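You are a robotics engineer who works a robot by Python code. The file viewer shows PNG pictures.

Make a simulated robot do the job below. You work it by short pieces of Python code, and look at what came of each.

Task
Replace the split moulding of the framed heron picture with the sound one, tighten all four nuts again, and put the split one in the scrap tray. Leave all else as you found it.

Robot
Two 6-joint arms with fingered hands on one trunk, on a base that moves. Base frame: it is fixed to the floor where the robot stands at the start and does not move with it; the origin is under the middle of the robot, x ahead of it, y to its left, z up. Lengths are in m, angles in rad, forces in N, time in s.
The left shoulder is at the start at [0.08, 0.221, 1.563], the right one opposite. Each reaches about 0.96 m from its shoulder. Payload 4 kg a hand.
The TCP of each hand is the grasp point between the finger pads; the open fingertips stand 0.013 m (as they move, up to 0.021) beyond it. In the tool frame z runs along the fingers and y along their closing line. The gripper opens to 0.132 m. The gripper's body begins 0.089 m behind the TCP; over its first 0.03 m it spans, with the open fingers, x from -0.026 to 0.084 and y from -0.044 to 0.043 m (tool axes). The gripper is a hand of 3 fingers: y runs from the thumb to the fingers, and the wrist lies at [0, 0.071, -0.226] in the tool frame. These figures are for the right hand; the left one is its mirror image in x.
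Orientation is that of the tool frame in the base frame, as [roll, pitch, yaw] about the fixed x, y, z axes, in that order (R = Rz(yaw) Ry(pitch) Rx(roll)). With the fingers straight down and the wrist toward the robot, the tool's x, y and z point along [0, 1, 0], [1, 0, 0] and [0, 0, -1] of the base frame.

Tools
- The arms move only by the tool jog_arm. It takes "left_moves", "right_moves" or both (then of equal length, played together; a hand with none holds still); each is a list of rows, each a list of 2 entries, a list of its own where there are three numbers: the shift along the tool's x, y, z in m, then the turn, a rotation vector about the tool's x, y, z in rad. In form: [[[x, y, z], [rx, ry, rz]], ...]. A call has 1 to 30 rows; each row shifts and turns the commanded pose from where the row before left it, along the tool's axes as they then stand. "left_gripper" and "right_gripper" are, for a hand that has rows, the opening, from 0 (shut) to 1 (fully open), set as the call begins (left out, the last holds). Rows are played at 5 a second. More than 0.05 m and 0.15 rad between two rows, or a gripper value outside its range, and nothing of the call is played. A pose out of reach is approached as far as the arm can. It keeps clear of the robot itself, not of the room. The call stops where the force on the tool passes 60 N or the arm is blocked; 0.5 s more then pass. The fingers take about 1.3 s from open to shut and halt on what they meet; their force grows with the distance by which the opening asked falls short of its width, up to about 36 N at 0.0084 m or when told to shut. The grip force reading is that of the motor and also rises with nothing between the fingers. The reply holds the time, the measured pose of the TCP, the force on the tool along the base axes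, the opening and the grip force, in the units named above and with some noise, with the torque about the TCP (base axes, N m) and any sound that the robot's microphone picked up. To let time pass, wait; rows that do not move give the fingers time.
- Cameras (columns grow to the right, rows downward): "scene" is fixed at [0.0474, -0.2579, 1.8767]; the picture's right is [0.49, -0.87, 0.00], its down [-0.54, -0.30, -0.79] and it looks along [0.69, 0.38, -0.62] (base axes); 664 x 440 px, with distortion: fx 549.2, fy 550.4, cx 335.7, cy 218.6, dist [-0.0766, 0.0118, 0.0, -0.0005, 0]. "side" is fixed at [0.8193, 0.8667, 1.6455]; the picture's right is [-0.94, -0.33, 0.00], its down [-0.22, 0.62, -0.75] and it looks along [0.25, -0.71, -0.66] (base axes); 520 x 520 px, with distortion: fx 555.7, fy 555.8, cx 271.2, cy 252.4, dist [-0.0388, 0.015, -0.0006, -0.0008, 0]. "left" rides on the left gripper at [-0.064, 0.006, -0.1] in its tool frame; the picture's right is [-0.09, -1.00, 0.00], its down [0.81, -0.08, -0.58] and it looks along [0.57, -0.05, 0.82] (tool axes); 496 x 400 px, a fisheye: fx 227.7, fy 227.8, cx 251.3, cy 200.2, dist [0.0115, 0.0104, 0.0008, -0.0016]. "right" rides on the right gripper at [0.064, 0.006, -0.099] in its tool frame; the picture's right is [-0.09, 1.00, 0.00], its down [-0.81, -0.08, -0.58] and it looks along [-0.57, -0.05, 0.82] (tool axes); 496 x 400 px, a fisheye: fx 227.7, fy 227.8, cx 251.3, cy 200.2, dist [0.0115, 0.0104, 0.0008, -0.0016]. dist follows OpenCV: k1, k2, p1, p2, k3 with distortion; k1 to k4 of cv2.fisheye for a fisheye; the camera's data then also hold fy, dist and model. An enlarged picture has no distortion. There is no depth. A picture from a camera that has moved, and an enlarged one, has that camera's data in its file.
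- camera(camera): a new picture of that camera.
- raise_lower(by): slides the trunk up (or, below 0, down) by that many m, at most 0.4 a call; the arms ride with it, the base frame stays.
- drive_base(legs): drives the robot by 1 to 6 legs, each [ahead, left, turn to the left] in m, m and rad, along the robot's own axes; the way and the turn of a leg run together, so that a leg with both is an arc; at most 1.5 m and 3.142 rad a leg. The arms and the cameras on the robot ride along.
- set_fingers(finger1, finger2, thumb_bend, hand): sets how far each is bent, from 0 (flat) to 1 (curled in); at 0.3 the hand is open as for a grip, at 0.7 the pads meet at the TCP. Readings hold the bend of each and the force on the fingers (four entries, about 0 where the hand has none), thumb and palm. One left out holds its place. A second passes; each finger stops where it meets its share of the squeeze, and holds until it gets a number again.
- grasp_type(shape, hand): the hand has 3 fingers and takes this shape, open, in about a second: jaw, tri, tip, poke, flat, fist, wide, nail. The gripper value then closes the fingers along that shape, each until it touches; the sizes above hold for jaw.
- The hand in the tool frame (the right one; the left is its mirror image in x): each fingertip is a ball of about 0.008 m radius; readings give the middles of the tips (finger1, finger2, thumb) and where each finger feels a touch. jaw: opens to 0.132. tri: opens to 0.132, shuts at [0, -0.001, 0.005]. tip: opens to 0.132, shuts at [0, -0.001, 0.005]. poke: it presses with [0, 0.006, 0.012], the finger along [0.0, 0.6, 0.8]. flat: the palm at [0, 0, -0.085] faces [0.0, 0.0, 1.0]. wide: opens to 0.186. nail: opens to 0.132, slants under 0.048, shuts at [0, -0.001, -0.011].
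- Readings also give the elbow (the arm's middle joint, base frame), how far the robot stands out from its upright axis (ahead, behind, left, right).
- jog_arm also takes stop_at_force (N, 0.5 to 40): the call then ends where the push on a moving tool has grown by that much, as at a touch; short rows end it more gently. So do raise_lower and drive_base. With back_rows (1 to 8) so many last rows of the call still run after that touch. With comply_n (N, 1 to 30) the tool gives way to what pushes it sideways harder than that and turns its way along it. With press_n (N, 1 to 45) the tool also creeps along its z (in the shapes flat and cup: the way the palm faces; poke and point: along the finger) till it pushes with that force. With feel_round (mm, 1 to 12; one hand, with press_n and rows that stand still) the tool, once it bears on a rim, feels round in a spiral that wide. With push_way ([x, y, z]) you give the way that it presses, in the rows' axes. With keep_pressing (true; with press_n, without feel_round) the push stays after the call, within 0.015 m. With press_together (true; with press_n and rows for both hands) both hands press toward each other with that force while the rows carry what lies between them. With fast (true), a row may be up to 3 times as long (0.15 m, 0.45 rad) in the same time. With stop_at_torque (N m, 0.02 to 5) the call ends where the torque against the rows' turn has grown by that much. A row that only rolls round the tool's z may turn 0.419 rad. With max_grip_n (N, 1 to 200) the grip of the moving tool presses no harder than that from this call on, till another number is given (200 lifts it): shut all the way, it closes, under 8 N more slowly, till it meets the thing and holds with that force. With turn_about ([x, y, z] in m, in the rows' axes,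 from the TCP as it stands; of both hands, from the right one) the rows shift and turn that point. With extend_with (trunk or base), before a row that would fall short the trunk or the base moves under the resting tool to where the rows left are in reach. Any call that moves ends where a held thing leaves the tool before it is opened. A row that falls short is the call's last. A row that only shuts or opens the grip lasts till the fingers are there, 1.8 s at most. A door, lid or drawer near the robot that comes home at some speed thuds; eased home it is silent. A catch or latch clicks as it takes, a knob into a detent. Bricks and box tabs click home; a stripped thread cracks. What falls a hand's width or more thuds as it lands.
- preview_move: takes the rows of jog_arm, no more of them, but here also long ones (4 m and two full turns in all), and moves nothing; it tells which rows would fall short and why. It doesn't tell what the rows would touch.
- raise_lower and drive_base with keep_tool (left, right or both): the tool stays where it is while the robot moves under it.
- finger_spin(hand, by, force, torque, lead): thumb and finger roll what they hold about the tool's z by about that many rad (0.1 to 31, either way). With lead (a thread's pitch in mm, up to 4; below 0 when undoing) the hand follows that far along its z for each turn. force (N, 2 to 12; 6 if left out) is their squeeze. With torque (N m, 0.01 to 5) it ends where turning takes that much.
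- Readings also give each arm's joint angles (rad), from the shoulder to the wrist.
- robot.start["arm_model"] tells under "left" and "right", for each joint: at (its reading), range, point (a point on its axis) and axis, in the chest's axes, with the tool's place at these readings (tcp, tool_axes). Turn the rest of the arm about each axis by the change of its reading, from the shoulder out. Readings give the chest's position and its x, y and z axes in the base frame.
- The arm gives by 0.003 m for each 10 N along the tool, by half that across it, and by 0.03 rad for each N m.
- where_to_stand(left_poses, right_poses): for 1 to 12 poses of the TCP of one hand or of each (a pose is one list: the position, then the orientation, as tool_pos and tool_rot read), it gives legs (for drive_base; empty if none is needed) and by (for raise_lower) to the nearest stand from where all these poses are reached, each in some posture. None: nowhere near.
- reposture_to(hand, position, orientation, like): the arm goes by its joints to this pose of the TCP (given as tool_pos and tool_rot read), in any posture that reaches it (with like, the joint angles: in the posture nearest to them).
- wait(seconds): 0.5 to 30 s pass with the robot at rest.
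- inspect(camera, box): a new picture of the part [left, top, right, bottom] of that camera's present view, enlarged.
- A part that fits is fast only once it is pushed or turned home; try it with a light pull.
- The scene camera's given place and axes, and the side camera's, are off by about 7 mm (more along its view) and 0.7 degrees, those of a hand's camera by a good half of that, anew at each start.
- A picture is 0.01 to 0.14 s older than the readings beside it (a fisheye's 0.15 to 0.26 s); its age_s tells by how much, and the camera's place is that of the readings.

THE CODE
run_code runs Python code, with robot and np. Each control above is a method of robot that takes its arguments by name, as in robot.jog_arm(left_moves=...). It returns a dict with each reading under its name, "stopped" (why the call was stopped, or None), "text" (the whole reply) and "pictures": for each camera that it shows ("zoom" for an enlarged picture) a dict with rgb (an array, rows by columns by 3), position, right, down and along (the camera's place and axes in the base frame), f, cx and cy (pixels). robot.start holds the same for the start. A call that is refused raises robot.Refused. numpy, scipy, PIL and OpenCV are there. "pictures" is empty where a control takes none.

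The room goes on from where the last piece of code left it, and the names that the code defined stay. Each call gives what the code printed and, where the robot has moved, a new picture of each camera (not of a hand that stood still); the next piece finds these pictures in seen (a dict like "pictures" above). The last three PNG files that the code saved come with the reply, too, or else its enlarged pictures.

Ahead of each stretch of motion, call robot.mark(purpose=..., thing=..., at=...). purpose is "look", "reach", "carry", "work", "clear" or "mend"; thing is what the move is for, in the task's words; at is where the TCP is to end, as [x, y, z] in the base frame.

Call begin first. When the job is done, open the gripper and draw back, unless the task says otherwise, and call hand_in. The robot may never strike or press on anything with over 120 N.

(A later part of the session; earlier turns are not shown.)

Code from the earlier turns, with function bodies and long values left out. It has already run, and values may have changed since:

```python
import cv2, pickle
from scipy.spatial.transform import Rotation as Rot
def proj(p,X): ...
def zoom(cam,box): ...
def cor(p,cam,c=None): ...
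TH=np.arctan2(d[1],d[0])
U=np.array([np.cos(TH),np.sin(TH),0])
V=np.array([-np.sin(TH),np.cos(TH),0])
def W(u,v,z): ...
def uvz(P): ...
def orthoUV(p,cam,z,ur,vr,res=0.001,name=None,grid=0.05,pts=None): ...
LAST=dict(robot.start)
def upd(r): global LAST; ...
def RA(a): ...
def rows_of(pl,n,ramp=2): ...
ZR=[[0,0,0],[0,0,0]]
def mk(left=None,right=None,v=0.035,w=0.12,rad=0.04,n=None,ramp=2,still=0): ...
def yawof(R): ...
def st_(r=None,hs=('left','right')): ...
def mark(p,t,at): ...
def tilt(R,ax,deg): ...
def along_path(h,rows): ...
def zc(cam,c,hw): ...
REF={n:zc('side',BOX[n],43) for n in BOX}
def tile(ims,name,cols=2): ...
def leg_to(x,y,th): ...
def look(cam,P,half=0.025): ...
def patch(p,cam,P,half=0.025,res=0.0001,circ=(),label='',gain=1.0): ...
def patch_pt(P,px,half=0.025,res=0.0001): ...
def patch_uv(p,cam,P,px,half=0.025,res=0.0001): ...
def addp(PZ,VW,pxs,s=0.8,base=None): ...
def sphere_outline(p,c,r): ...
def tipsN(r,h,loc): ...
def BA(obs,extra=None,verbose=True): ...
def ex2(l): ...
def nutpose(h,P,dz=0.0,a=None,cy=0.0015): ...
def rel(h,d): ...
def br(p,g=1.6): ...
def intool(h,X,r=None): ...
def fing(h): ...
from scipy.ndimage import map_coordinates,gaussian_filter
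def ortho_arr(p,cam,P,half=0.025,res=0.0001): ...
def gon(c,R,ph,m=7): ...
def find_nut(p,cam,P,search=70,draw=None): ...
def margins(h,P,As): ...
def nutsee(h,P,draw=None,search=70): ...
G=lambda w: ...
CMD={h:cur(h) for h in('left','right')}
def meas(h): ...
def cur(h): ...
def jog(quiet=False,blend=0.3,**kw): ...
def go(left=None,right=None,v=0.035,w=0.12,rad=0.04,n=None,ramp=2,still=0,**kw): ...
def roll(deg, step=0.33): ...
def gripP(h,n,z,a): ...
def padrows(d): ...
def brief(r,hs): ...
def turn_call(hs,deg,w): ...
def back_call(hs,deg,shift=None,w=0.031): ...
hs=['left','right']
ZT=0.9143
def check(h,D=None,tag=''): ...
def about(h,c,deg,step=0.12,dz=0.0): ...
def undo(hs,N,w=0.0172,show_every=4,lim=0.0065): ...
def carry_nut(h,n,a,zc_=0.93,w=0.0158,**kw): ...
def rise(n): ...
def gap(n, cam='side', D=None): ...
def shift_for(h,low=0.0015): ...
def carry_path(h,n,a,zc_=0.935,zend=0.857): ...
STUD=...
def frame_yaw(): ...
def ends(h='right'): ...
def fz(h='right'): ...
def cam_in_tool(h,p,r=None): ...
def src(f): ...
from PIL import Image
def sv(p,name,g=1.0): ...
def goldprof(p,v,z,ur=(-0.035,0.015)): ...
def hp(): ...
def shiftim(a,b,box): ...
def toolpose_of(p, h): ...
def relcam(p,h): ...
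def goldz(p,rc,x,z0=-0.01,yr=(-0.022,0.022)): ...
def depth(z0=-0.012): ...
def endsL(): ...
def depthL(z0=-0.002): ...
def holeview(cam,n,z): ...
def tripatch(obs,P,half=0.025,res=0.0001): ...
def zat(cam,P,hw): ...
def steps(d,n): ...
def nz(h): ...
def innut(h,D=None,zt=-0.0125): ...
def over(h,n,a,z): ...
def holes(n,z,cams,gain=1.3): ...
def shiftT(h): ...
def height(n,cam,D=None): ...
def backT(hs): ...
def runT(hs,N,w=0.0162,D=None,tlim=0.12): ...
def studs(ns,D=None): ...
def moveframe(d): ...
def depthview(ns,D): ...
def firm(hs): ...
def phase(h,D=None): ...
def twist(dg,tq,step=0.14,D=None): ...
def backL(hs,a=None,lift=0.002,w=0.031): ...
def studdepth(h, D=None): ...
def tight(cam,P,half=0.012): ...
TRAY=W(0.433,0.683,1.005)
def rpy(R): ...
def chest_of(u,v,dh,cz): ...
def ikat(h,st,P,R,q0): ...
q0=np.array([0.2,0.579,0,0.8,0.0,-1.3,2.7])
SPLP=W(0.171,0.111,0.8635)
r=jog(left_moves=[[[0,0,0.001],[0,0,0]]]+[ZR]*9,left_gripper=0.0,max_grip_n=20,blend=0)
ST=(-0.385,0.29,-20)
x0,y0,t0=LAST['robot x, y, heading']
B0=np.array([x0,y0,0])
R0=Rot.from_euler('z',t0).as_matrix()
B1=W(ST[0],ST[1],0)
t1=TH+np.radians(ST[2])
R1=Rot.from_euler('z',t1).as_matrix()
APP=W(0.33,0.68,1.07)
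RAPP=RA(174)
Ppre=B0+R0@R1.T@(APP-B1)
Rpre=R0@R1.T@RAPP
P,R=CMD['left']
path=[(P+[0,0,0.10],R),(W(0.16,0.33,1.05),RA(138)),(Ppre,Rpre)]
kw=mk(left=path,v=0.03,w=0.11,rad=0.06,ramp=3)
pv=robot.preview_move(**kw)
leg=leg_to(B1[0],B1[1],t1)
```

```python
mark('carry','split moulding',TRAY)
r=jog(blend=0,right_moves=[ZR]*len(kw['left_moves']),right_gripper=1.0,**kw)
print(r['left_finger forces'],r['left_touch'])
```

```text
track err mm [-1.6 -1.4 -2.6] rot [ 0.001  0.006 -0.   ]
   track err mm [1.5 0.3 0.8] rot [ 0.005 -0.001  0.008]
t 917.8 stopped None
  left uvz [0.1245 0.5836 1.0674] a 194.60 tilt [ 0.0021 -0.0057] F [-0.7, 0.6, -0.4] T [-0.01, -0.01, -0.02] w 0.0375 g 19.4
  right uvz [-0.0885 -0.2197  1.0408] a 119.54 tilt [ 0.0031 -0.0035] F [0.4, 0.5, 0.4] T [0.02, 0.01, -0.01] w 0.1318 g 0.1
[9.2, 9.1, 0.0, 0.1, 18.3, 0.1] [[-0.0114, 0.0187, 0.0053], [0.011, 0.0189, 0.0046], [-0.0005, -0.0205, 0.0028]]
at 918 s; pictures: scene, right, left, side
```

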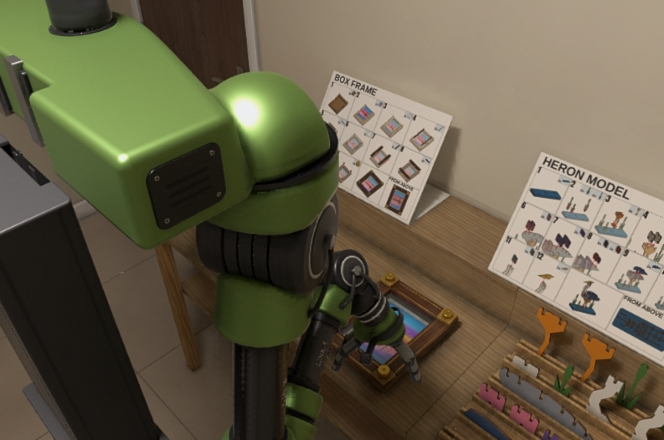

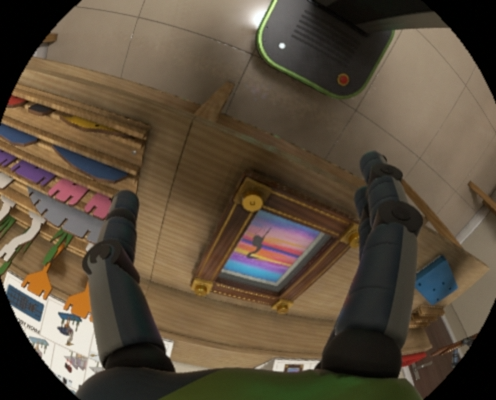

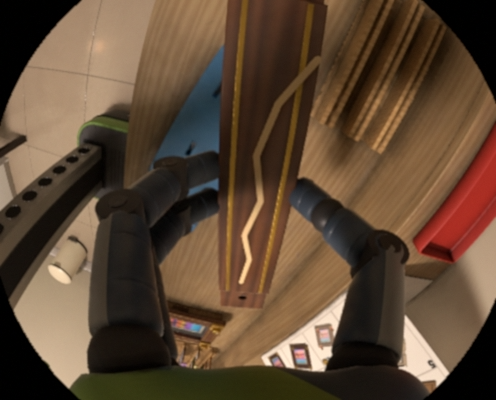

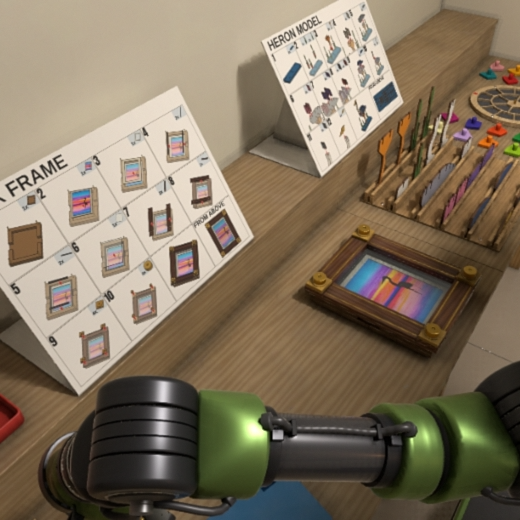

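```python
D=[]
for n in ('NL','FL','FR','NR'):
    D.append(Image.fromarray(REF[n]['rgb'].astype(np.uint8)))
for n in ('NL','FL','FR','NR'):
    ref=REF[n];P=STUD[n]-[0,0,0.01]
    p0=cor(robot.camera(camera='side')['pictures']['side'],'side');c=proj(p0,P)[0];hw=p0['f']*260/ref['f']
    D.append(Image.fromarray(zoom('side',[c[0]-hw,c[1]-hw,min(520,c[0]+hw),c[1]+hw])['rgb']))
tile(D,'a.png',4)
p=zoom('side',[295,180,495,380]);tile([Image.fromarray(REF['side_all']['rgb'].astype(np.uint8)),Image.fromarray(p['rgb'])],'b.png')
D=[]
for n in ('NL','FL','FR','NR'):
    P=STUD[n]*[1,1,0]+[0,0,ZT];X,R_,ph,s=find_nut(REF[n],'side',P,100);D.append(patch(REF[n],'side',X,half=0.016,res=0.00008,label='start '+n,gain=1.3));print('start',n,uvz(X),round(ph,1))
for n in ('NL','FL','FR','NR'):
    P=STUD[n]*[1,1,0]+[0,0,ZT];p=look('side',P);X,R_,ph,s=find_nut(p,'side',P,60);D.append(patch(p,'side',X,half=0.016,res=0.00008,label='now '+n,gain=1.3));print('now',n,uvz(X),round(ph,1))
tile(D,'c.png',4)
```

```text
start NL [-0.0007  0.0007  0.9143] 28.3
start FL [ 0.229  -0.0006  0.9143] 27.9
start FR [ 0.2278 -0.1793  0.9143] 0.7
start NR [-0.0014 -0.178   0.9143] 29.1
now NL [-0.0023  0.0064  0.9143] 29.7
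now FL [0.2274 0.0023 0.9143] 28.0
now FR [ 0.224  -0.1762  0.9143] 22.1
now NR [-0.0052 -0.1726  0.9143] 25.9
at 918 s; pictures: b.png, c.png
```

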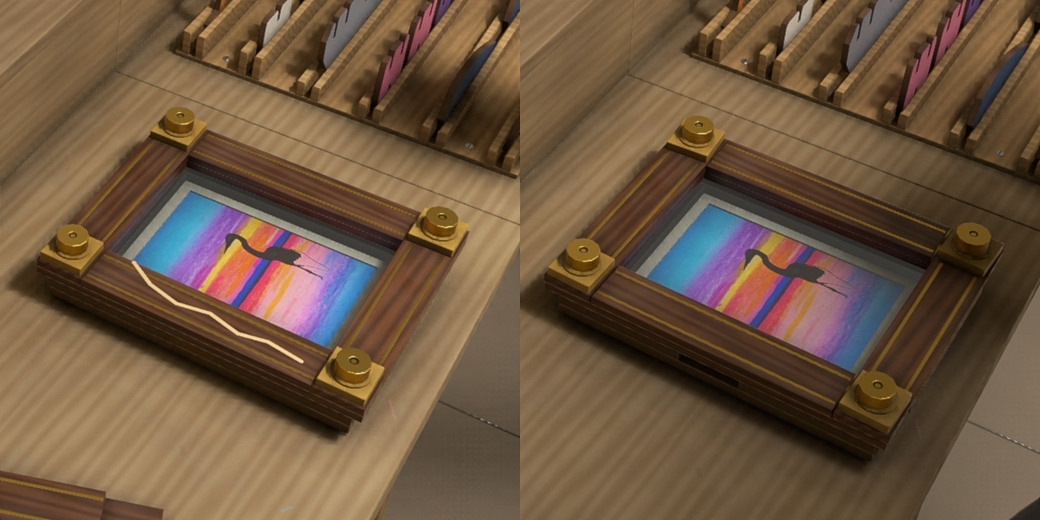

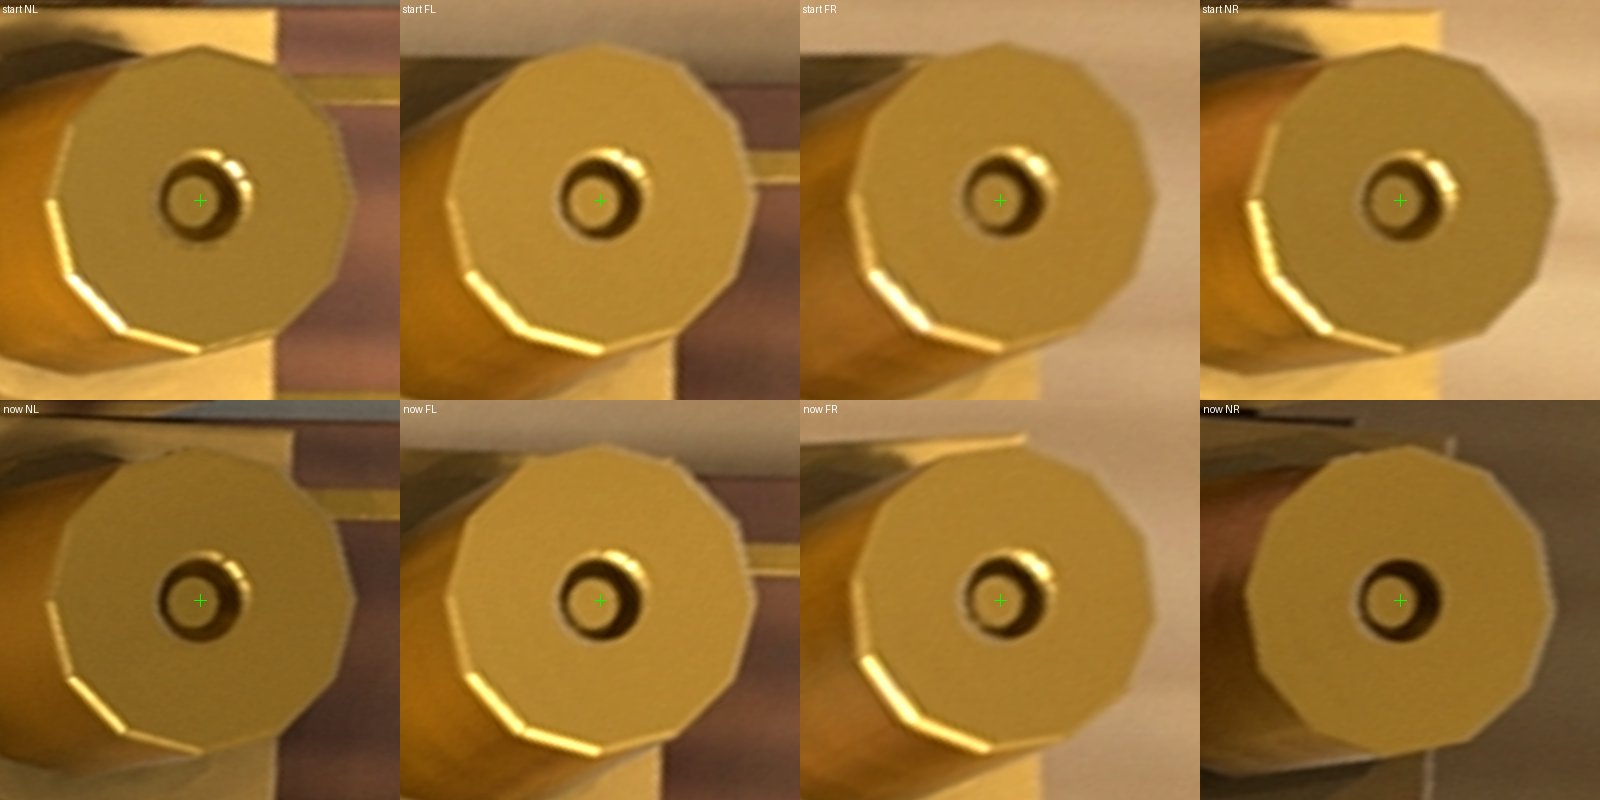

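```python
p=zoom('side',[330,285,410,355]);sv(p,'a.png',2.2)
sv(REF['side_all'],'b.png',1.8)
p=zoom('side',[300,270,450,370]);sv(p,'c.png',2.0)
```

```text
at 918 s; pictures: a.png, b.png, c.png
```

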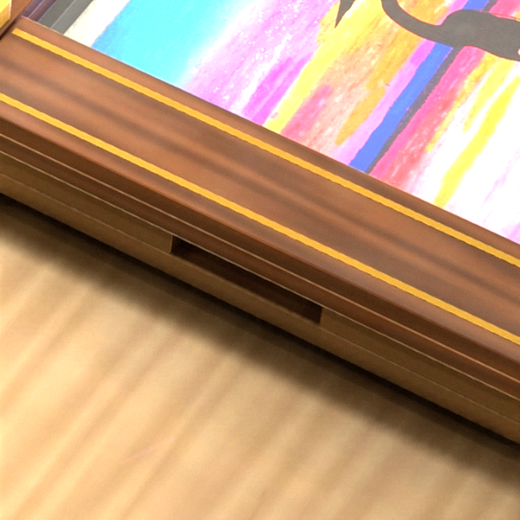

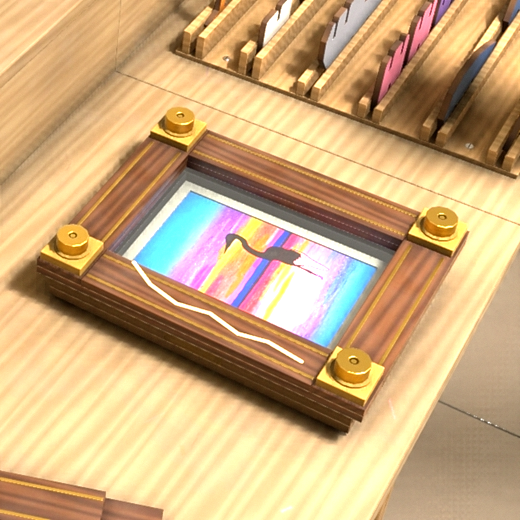

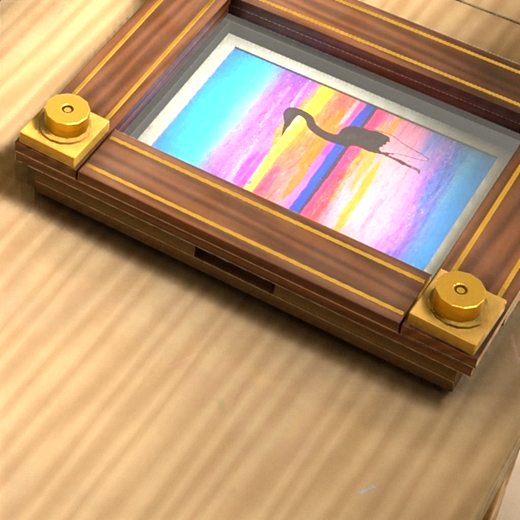

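```python
def sideview(p,cam,A,B,zr=(0.845,0.905),res=0.00025,gain=2.2,off=0.0):
    q=cor(p,cam);d=(B-A)*[1,1,0];L=np.linalg.norm(d);d/=L;n=np.cross([0,0,1],d)
    ss=np.arange(-0.04,L+0.04,res);zs=np.arange(zr[1],zr[0],-res);Zs,Ss=np.meshgrid(zs,ss,indexing='ij')
    X=A*[1,1,0]+n*off+Ss.reshape(-1,1)*d+Zs.reshape(-1,1)*np.array([0,0,1.])
    uv=proj(q,X).reshape(len(zs),len(ss),2).astype(np.float32)
    im=cv2.remap(np.ascontiguousarray(p['rgb']).astype(np.uint8),uv[...,0],uv[...,1],cv2.INTER_CUBIC)
    return Image.fromarray(np.clip(im*gain,0,255).astype(np.uint8))
now={'NL':W(-0.0023,0.0064,0),'FL':W(0.2274,0.0023,0)};st0={'NL':W(-0.0007,0.0007,0),'FL':W(0.229,-0.0006,0)}
p=zoom('side',[300,240,450,390])
A=sideview(REF['side_all'],'side',st0['FL'],st0['NL'],(0.83,0.91),off=-0.02,gain=2.0)
B=sideview(p,'side',now['FL'],now['NL'],(0.83,0.91),off=-0.02,gain=2.8)
C=sideview(REF['side'],'side',st0['FL'],st0['NL'],(0.83,0.91),off=-0.02,gain=2.0)
tile([A,B,C],'a.png',1)
```

```text
at 918 s; pictures: a.png
```

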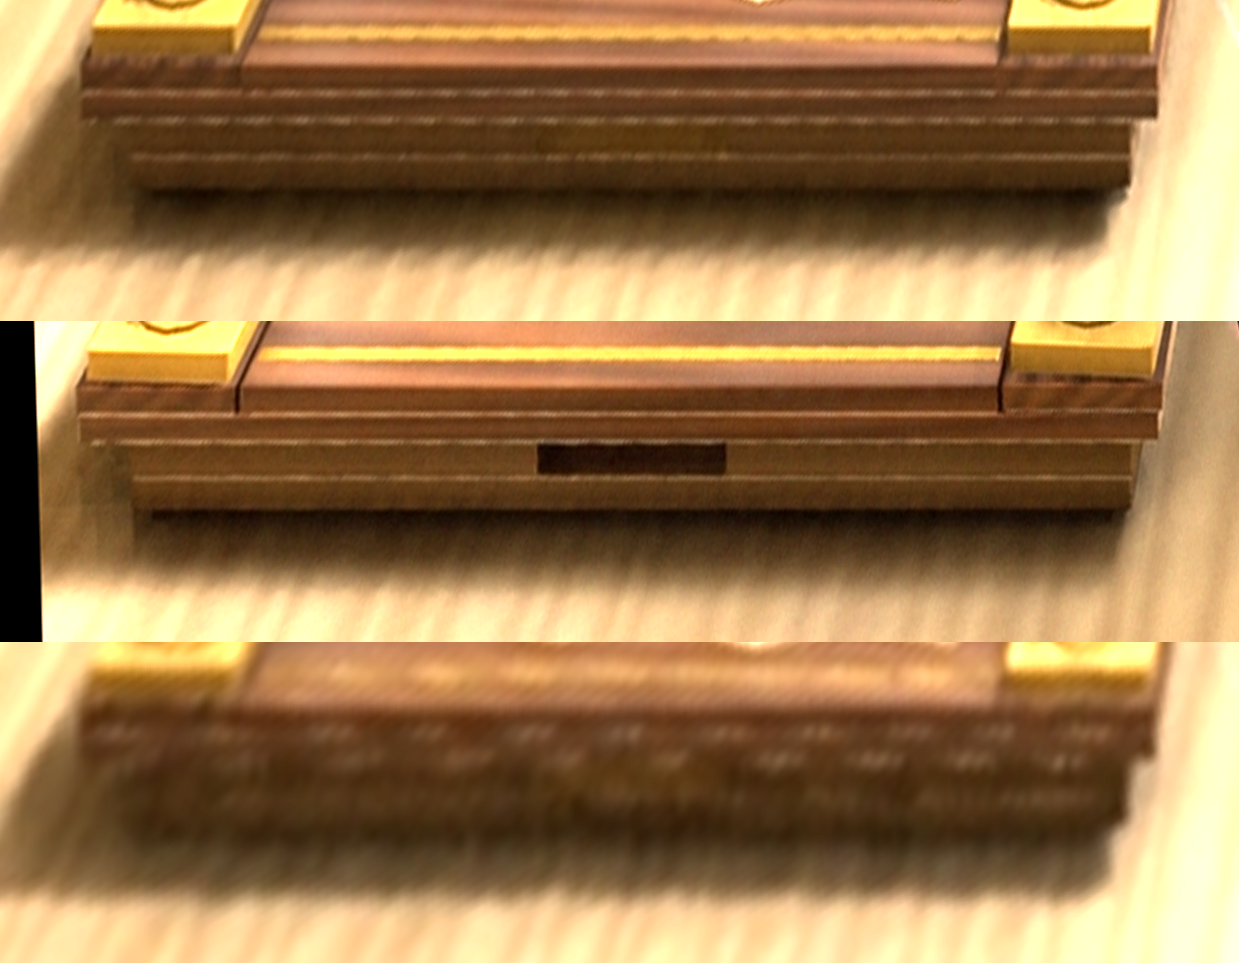

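```python
mark('carry','split moulding',TRAY)
r=upd(robot.drive_base(legs=[leg]));st_(r)
x,y,t=r['robot x, y, heading'];print(uvz([x,y,0]),np.degrees(t-TH),r['chest position'],r['left_finger forces'])
for h in hs: CMD[h]=meas(h)
```

```text
t 920.6 stopped None
  left uvz [0.3208 0.6843 1.0658] a 174.95 tilt [-0.0001 -0.008 ] F [0.2, 0.1, -0.7] T [-0.01, 0.05, -0.03] w 0.0375 g 20.2
  right uvz [-0.1529  0.0014  1.0401] a 99.82 tilt [ 0.0021 -0.0063] F [-0.1, 0.6, 0.8] T [-0.02, 0.04, -0.03] w 0.1318 g 0.1
[-0.3825  0.2882  0.    ] -19.423177184633584 [0.4803, 0.5585, 1.5227] [9.2, 9.1, 0.0, 0.1, 18.3, 0.0]
at 921 s; pictures: scene, right, left, side
```

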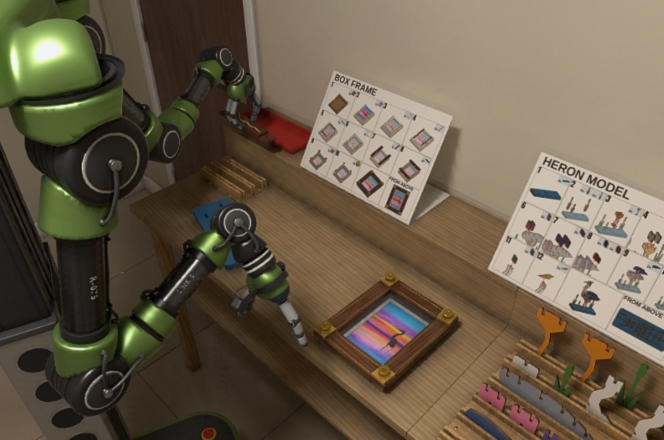

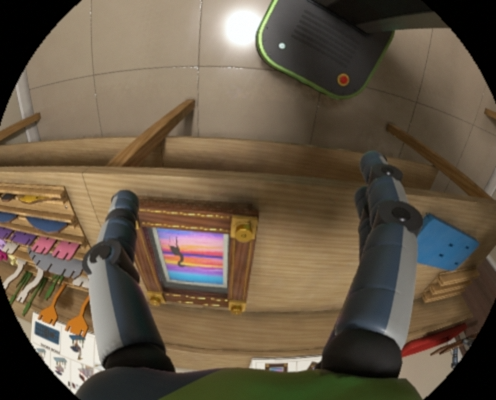

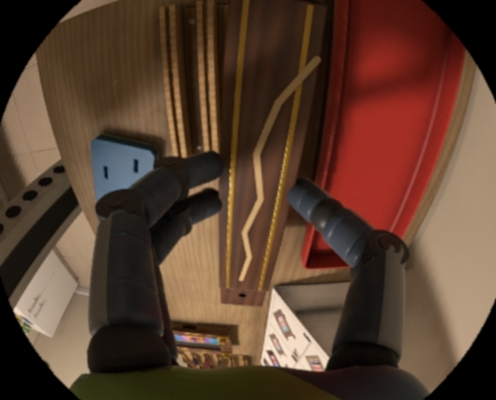

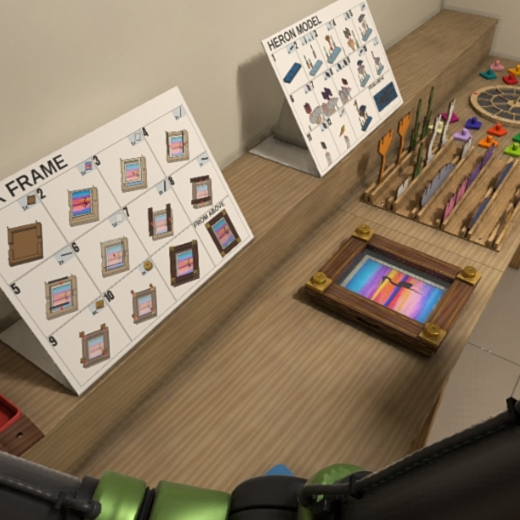

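```python
pl=robot.camera(camera='left')['pictures']['left']
psn=zoom('scene',[215,85,325,165]);psd=zoom('side',[0,380,80,460]);plz=zoom('left',[280,180,420,300])
sv(psn,'a.png',1.8)
A=orthoUV(pl,'left',1.01,(0.28,0.53),(0.48,0.88),res=0.0005,grid=0.02)
B=orthoUV(psn,'scene',1.01,(0.28,0.53),(0.48,0.88),res=0.0005,grid=0.02)
C=orthoUV(psd,'side',1.01,(0.28,0.53),(0.48,0.88),res=0.0005,grid=0.02)
tile([A,B,C],'b.png',1)
tile([Image.fromarray(psd['rgb']),Image.fromarray(plz['rgb'])],'c.png')
```

```text
at 921 s; pictures: a.png, b.png, c.png
```

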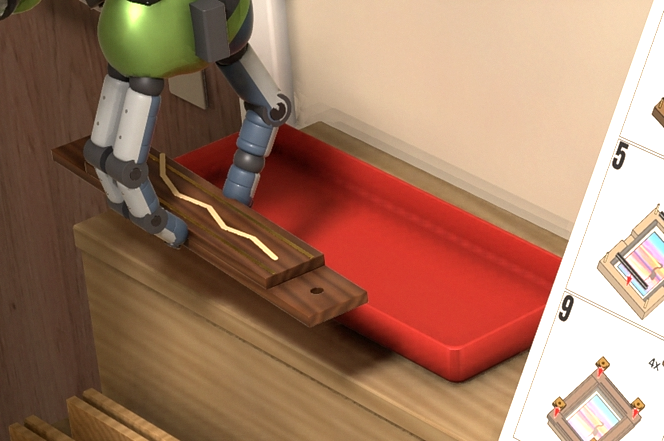

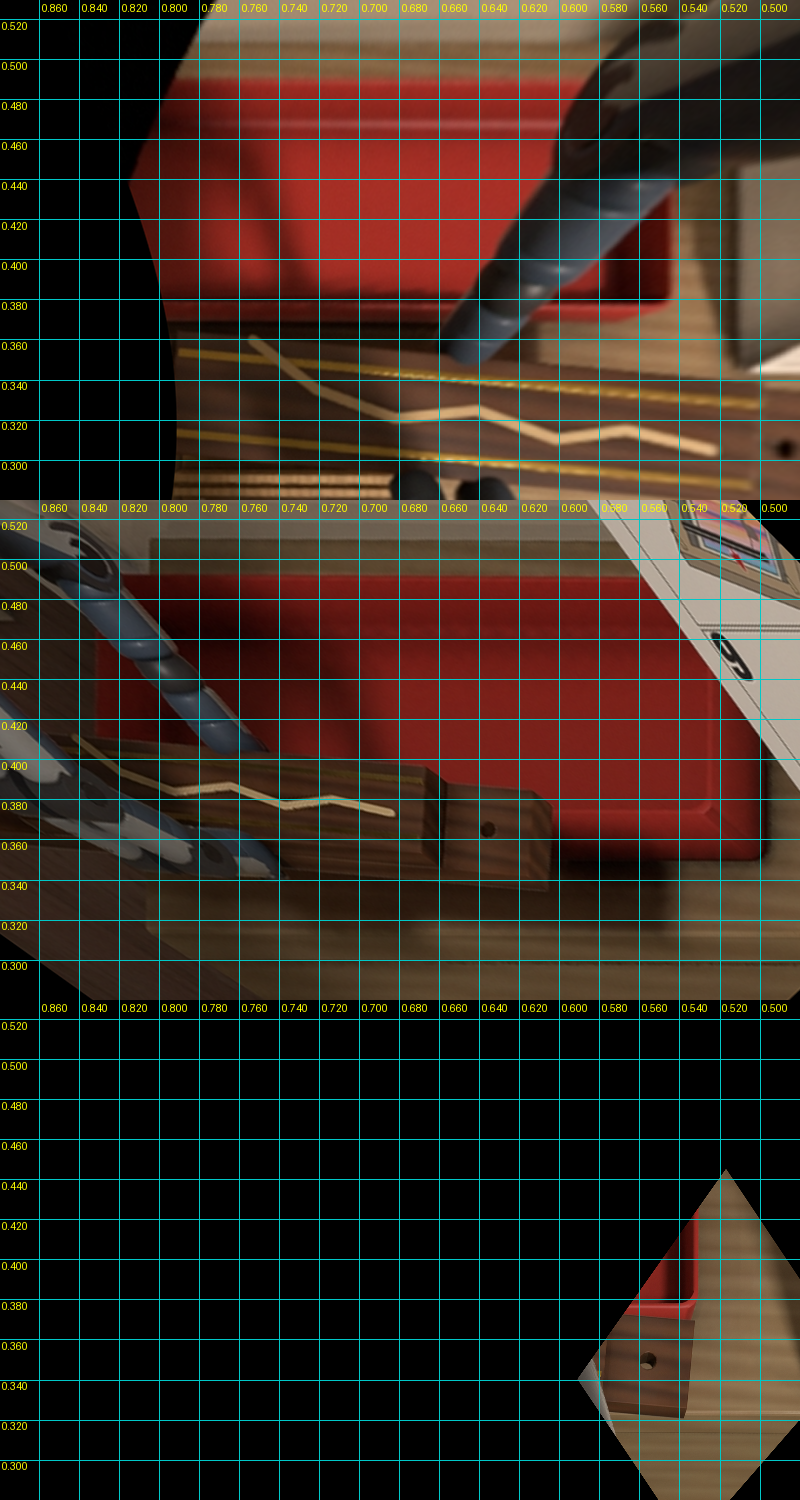

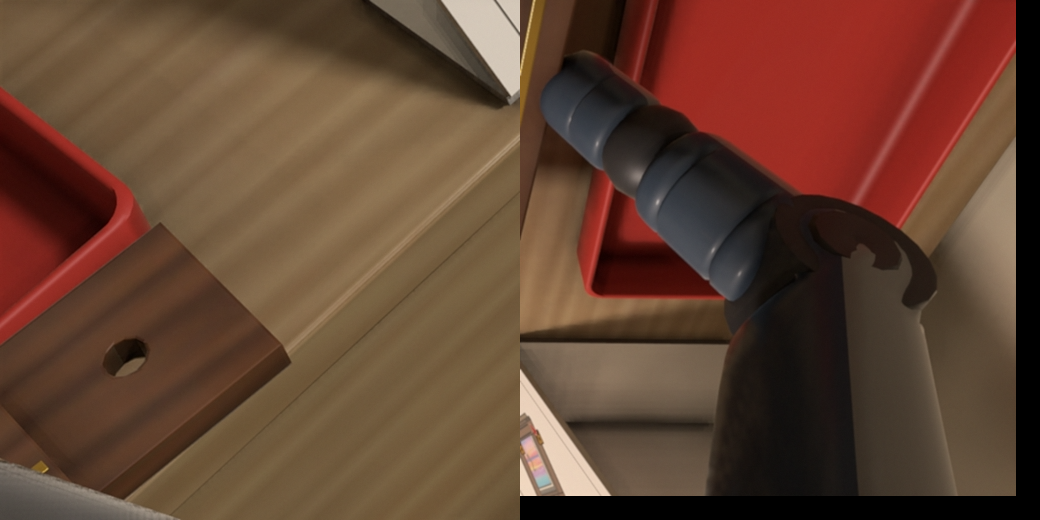

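```python
TRAY=W(0.437,0.691,1.0)
print(margins('left',TRAY,[180]),margins('left',TRAY+[0,0,0.03],[180]))
P,R=CMD['left']
path=[(W(0.415,0.690,1.06),RA(179)),(TRAY+[0,0,0.028],RA(180))]
kw=mk(left=path,v=0.022,rad=0.03,still=2)
full={'left_moves':kw['left_moves']+[[[0,0,0.035],[0,0,0]]]}
pv=robot.preview_move(**full);print(pv['text'][:300])
if pv['text'].startswith('every row'):
    mark('carry','split moulding',TRAY)
    r=jog(blend=0,**kw)
    psn=zoom('scene',[215,85,325,165]);sv(psn,'a.png',1.8)
    pl=robot.camera(camera='left')['pictures']['left']
    A=orthoUV(pl,'left',1.003,(0.34,0.53),(0.48,0.88),res=0.0005,grid=0.02)
    B=orthoUV(psn,'scene',1.003,(0.34,0.53),(0.48,0.88),res=0.0005,grid=0.02)
    B2=orthoUV(psn,'scene',meas('left')[0][2]-0.0065,(0.34,0.53),(0.48,0.88),res=0.0005,grid=0.02)
    tile([A,B,B2],'b.png',1)
```

```text
{180: 0.35} {180: 0.31}
every row is in reach
left fingertips at the last pose, as now bent (base frame): [[1.354, 0.748, 0.989], [1.348, 0.725, 0.989], [1.401, 0.723, 0.991]]
   track err mm [1.  0.1 0.1] rot [ 0.001 -0.007  0.004]
t 922.7 stopped None
  left uvz [0.438  0.6911 1.0281] a 179.76 tilt [0.0006 0.007 ] F [0.1, 0.0, 0.3] T [0.05, 0.04, 0.04] w 0.0376 g 19.7
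at 923 s; pictures: scene, left, side, a.png, b.png
```

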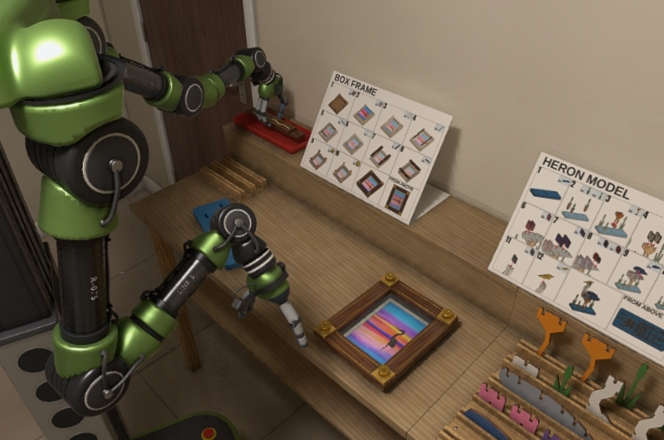

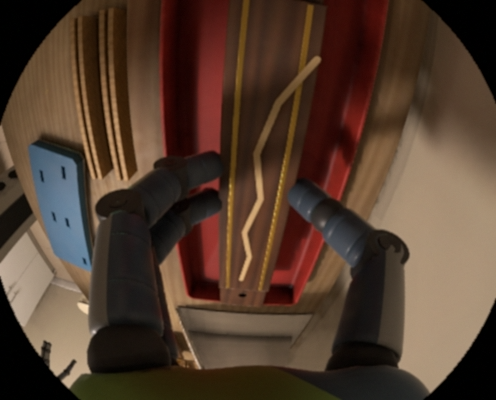

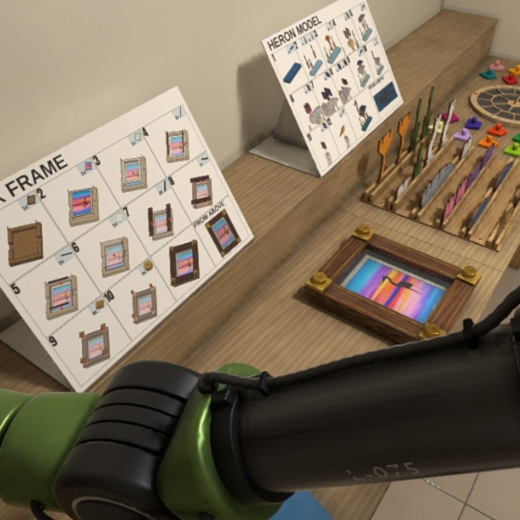

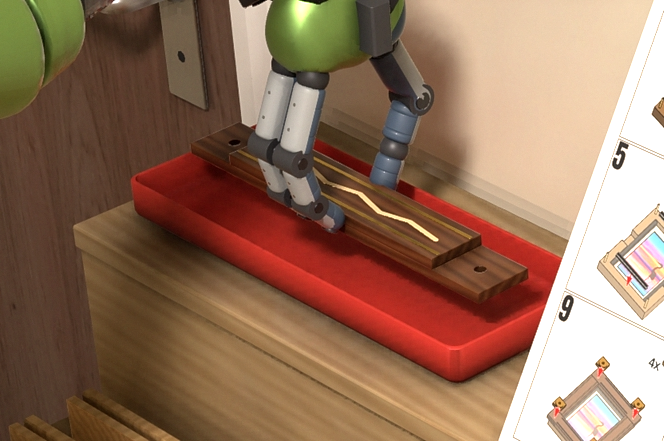

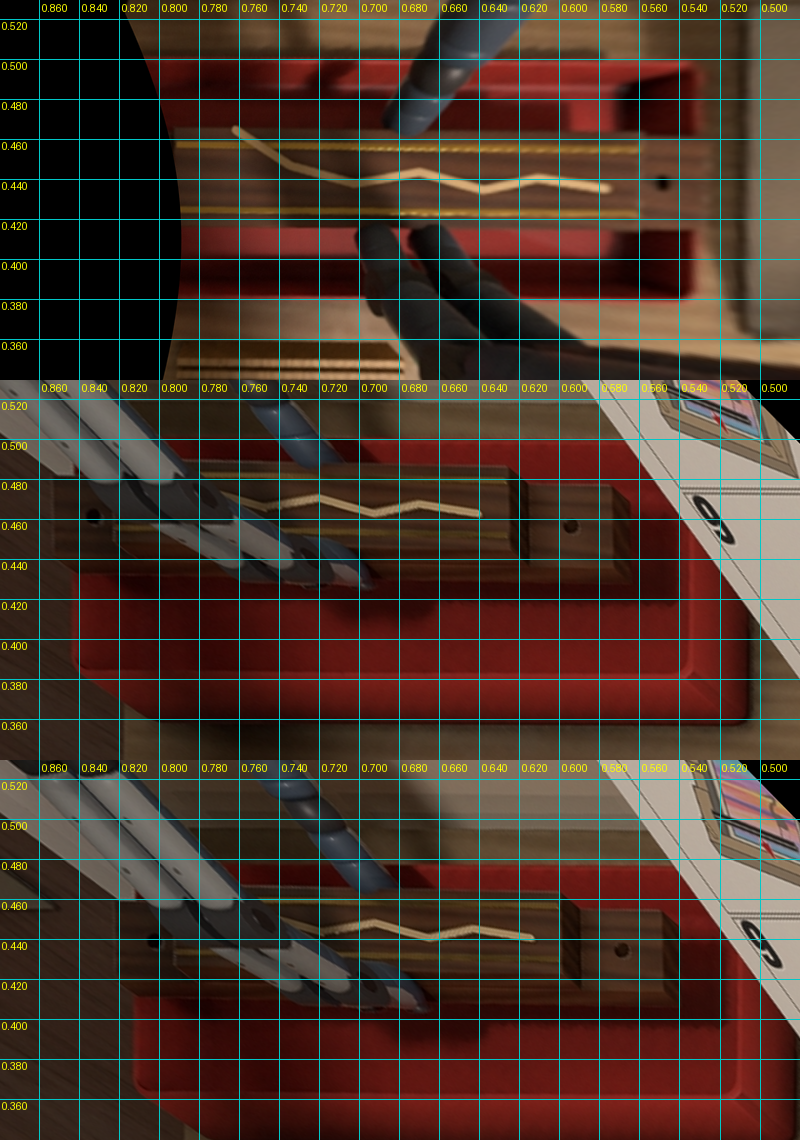

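```python
P,R=CMD['left']
s=list(map(float,R.T@(0.0015*V+[0,0,-0.005])))
r=jog(left_moves=[[s,[0,0,0]]]*2+[[[0,0,0.005],[0,0,0]]]*2+[[[0,0,0.003],[0,0,0]]]*7,stop_at_force=2,blend=0)
print(r['left_finger forces'],r['left_touch'])
psn=zoom('scene',[215,85,325,165]);sv(psn,'a.png',1.8)
```

```text
track err mm [-1.5 -1.6 12.4] rot [ 0.001 -0.007  0.004]
t 925.1 stopped stopped in row 9 (left hand): the force on the tool changed by as much as was asked; the commanded pose now lies on the row's line, as far along as the tool got
  left uvz [0.4355 0.6924 0.9994] a 179.76 tilt [0.0006 0.007 ] F [-0.4, 0.3, 0.0] T [-0.01, 0.0, 0.01] w 0.0378 g 19.9
[9.1, 9.5, 0.1, 0.0, 18.4, 0.0] [[-0.0127, 0.0181, 0.0041], [0.0118, 0.0186, 0.0036], [-0.0007, -0.0214, 0.0035]]
at 925 s; pictures: scene, left, side, a.png
```

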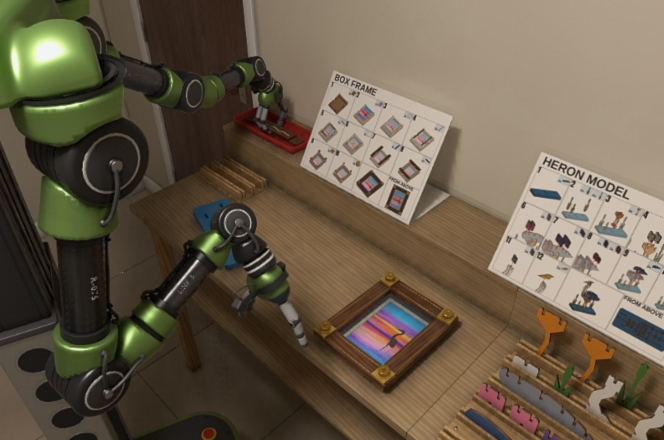

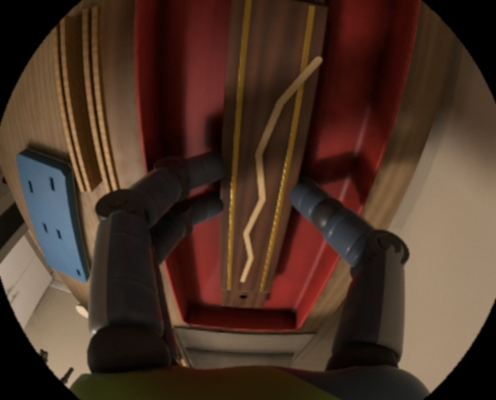

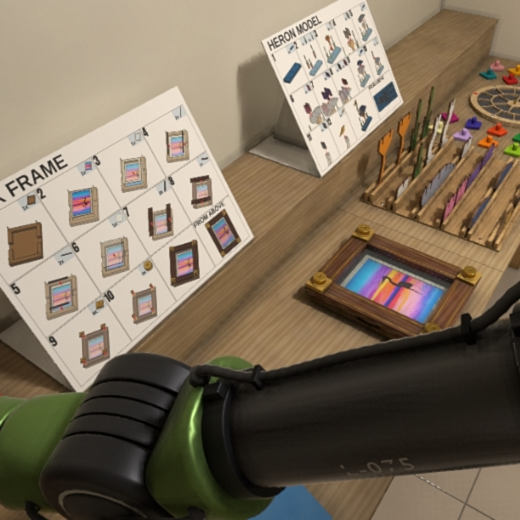

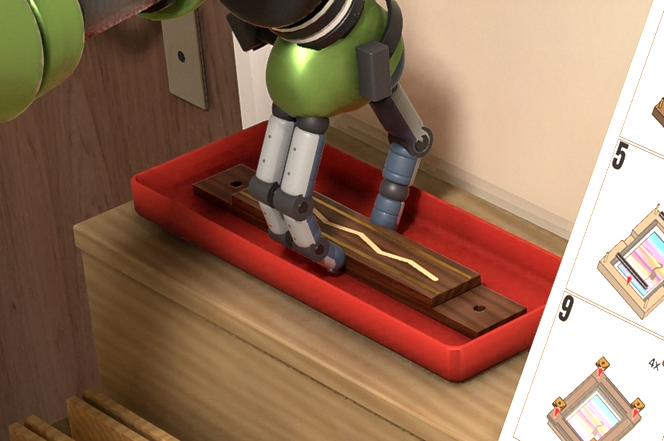

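```python
P,R=CMD['left']
END=W(0.20,0.60,1.10)
mark('clear','split moulding',END)
s=list(map(float,R.T@(0.002*U+[0,0,-0.001])))
r=jog(left_moves=[[s,[0,0,0]],ZR,ZR]+[[[0,0,-d],[0,0,0]] for d in (0.008,0.016,0.022)],left_gripper=G(0.046),blend=0)
print(r['left_finger forces'])
psn=zoom('scene',[215,85,325,165]);sv(psn,'a.png',1.8)
if max(r['left_finger forces'])<0.6 and not r['stopped']:
    P,R=CMD['left']
    print(margins('left',END,[165]))
    r=go(left=[(P+[0,0,0.04]-0.03*U,R),(END,RA(165))],v=0.035,rad=0.03,blend=0,left_gripper=1.0,max_grip_n=200)
    psn=zoom('scene',[215,85,325,165]);sv(psn,'b.png',1.8)
```

```text
track err mm [-0.4  0.1 -1.3] rot [0. 0. 0.]
t 926.9 stopped None
  left uvz [0.4371 0.6922 1.0431] a 179.76 tilt [0.0006 0.007 ] F [0.3, -0.4, 1.0] T [0.02, -0.01, 0.03] w 0.045 g 0.1
[0.0, 0.0, 0.0, 0.0, 0.1, 0.0]
{165: 0.37}
   track err mm [ 3.7 -1.5  0.6] rot [ 0.004  0.007 -0.01 ]
t 929.5 stopped None
  left uvz [0.2037 0.5985 1.1006] a 165.55 tilt [ 0.0017 -0.0077] F [-0.2, 1.0, -0.5] T [-0.03, 0.01, 0.03] w 0.131 g 0.0
at 930 s; pictures: scene, left, side, a.png, b.png
```

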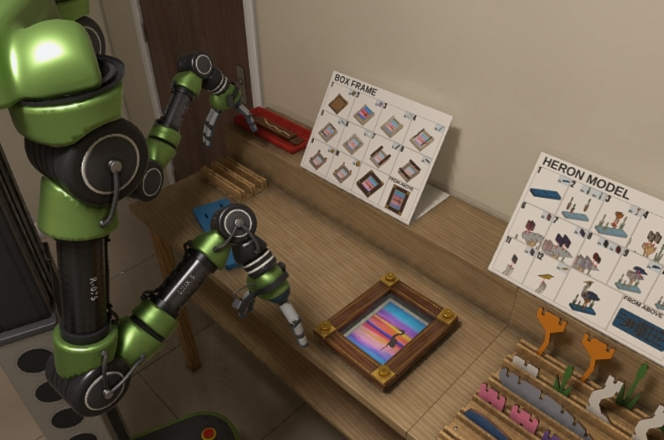

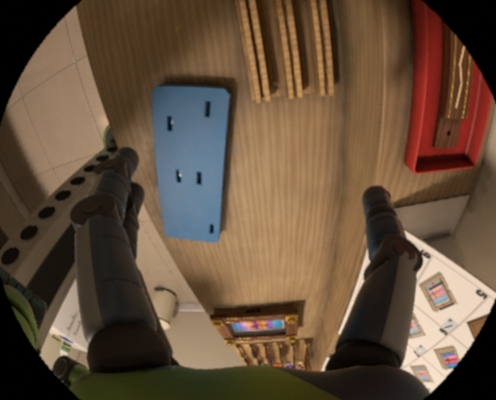

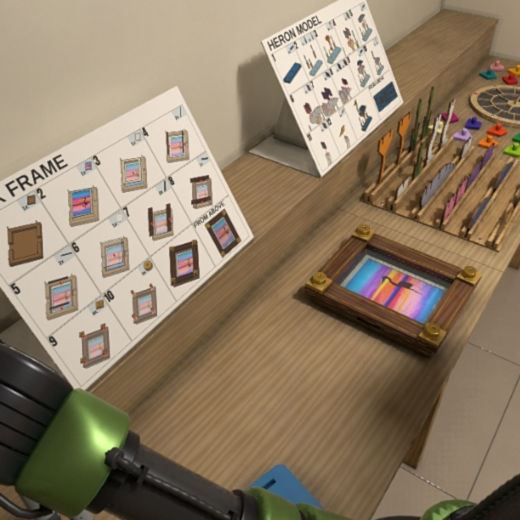

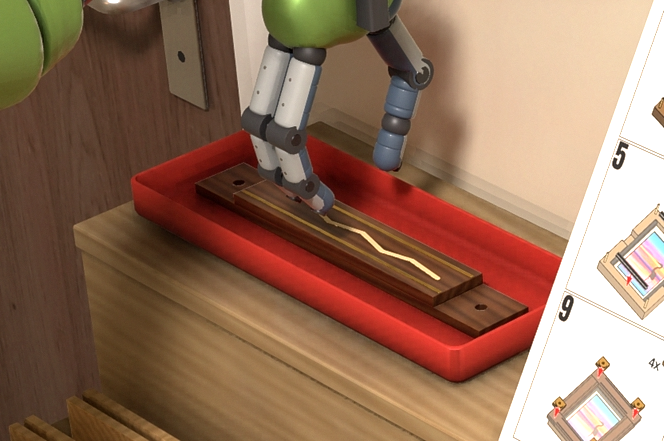

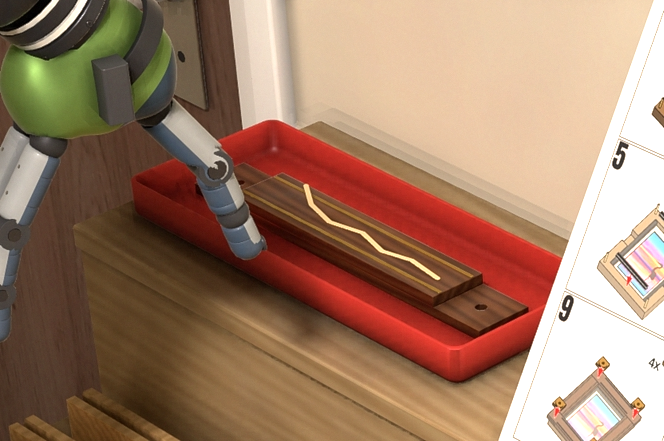

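```python
s0=robot.start['pictures']
sc=robot.camera(camera='scene')['pictures']['scene'];sd=robot.camera(camera='side')['pictures']['side']
def diff(a,b):
    a=np.log(gaussian_filter(a['rgb'].astype(float),(1,1,0))+15);b=np.log(gaussian_filter(b['rgb'].astype(float),(1,1,0))+15)
    d=a-b;d=d-gaussian_filter(d,(8,8,0));return Image.fromarray(np.clip(np.abs(d).sum(-1)*300,0,255).astype(np.uint8)).convert('RGB')
I=lambda p:Image.fromarray(p['rgb'].astype(np.uint8))
tile([I(s0['scene']),I(sc),diff(s0['scene'],sc),I(s0['side']),I(sd),diff(s0['side'],sd)],'a.png',3)
p1=zoom('scene',[305,265,470,395]);p2=zoom('side',[295,190,490,385])
tile([Image.fromarray(np.clip(p1['rgb']*1.5,0,255).astype(np.uint8)),Image.fromarray(np.clip(p2['rgb']*1.4,0,255).astype(np.uint8))],'b.png')
st_(LAST)
```

```text
t 929.5 stopped None
  left uvz [0.2037 0.5985 1.1006] a 165.55 tilt [ 0.0017 -0.0077] F [-0.2, 1.0, -0.5] T [-0.03, 0.01, 0.03] w 0.131 g 0.0
  right uvz [-0.1528  0.0007  1.04  ] a 99.82 tilt [ 0.0039 -0.005 ] F [0.0, 0.2, 0.5] T [-0.01, -0.03, -0.03] w 0.1318 g 0.2
at 930 s; pictures: a.png, b.png
```

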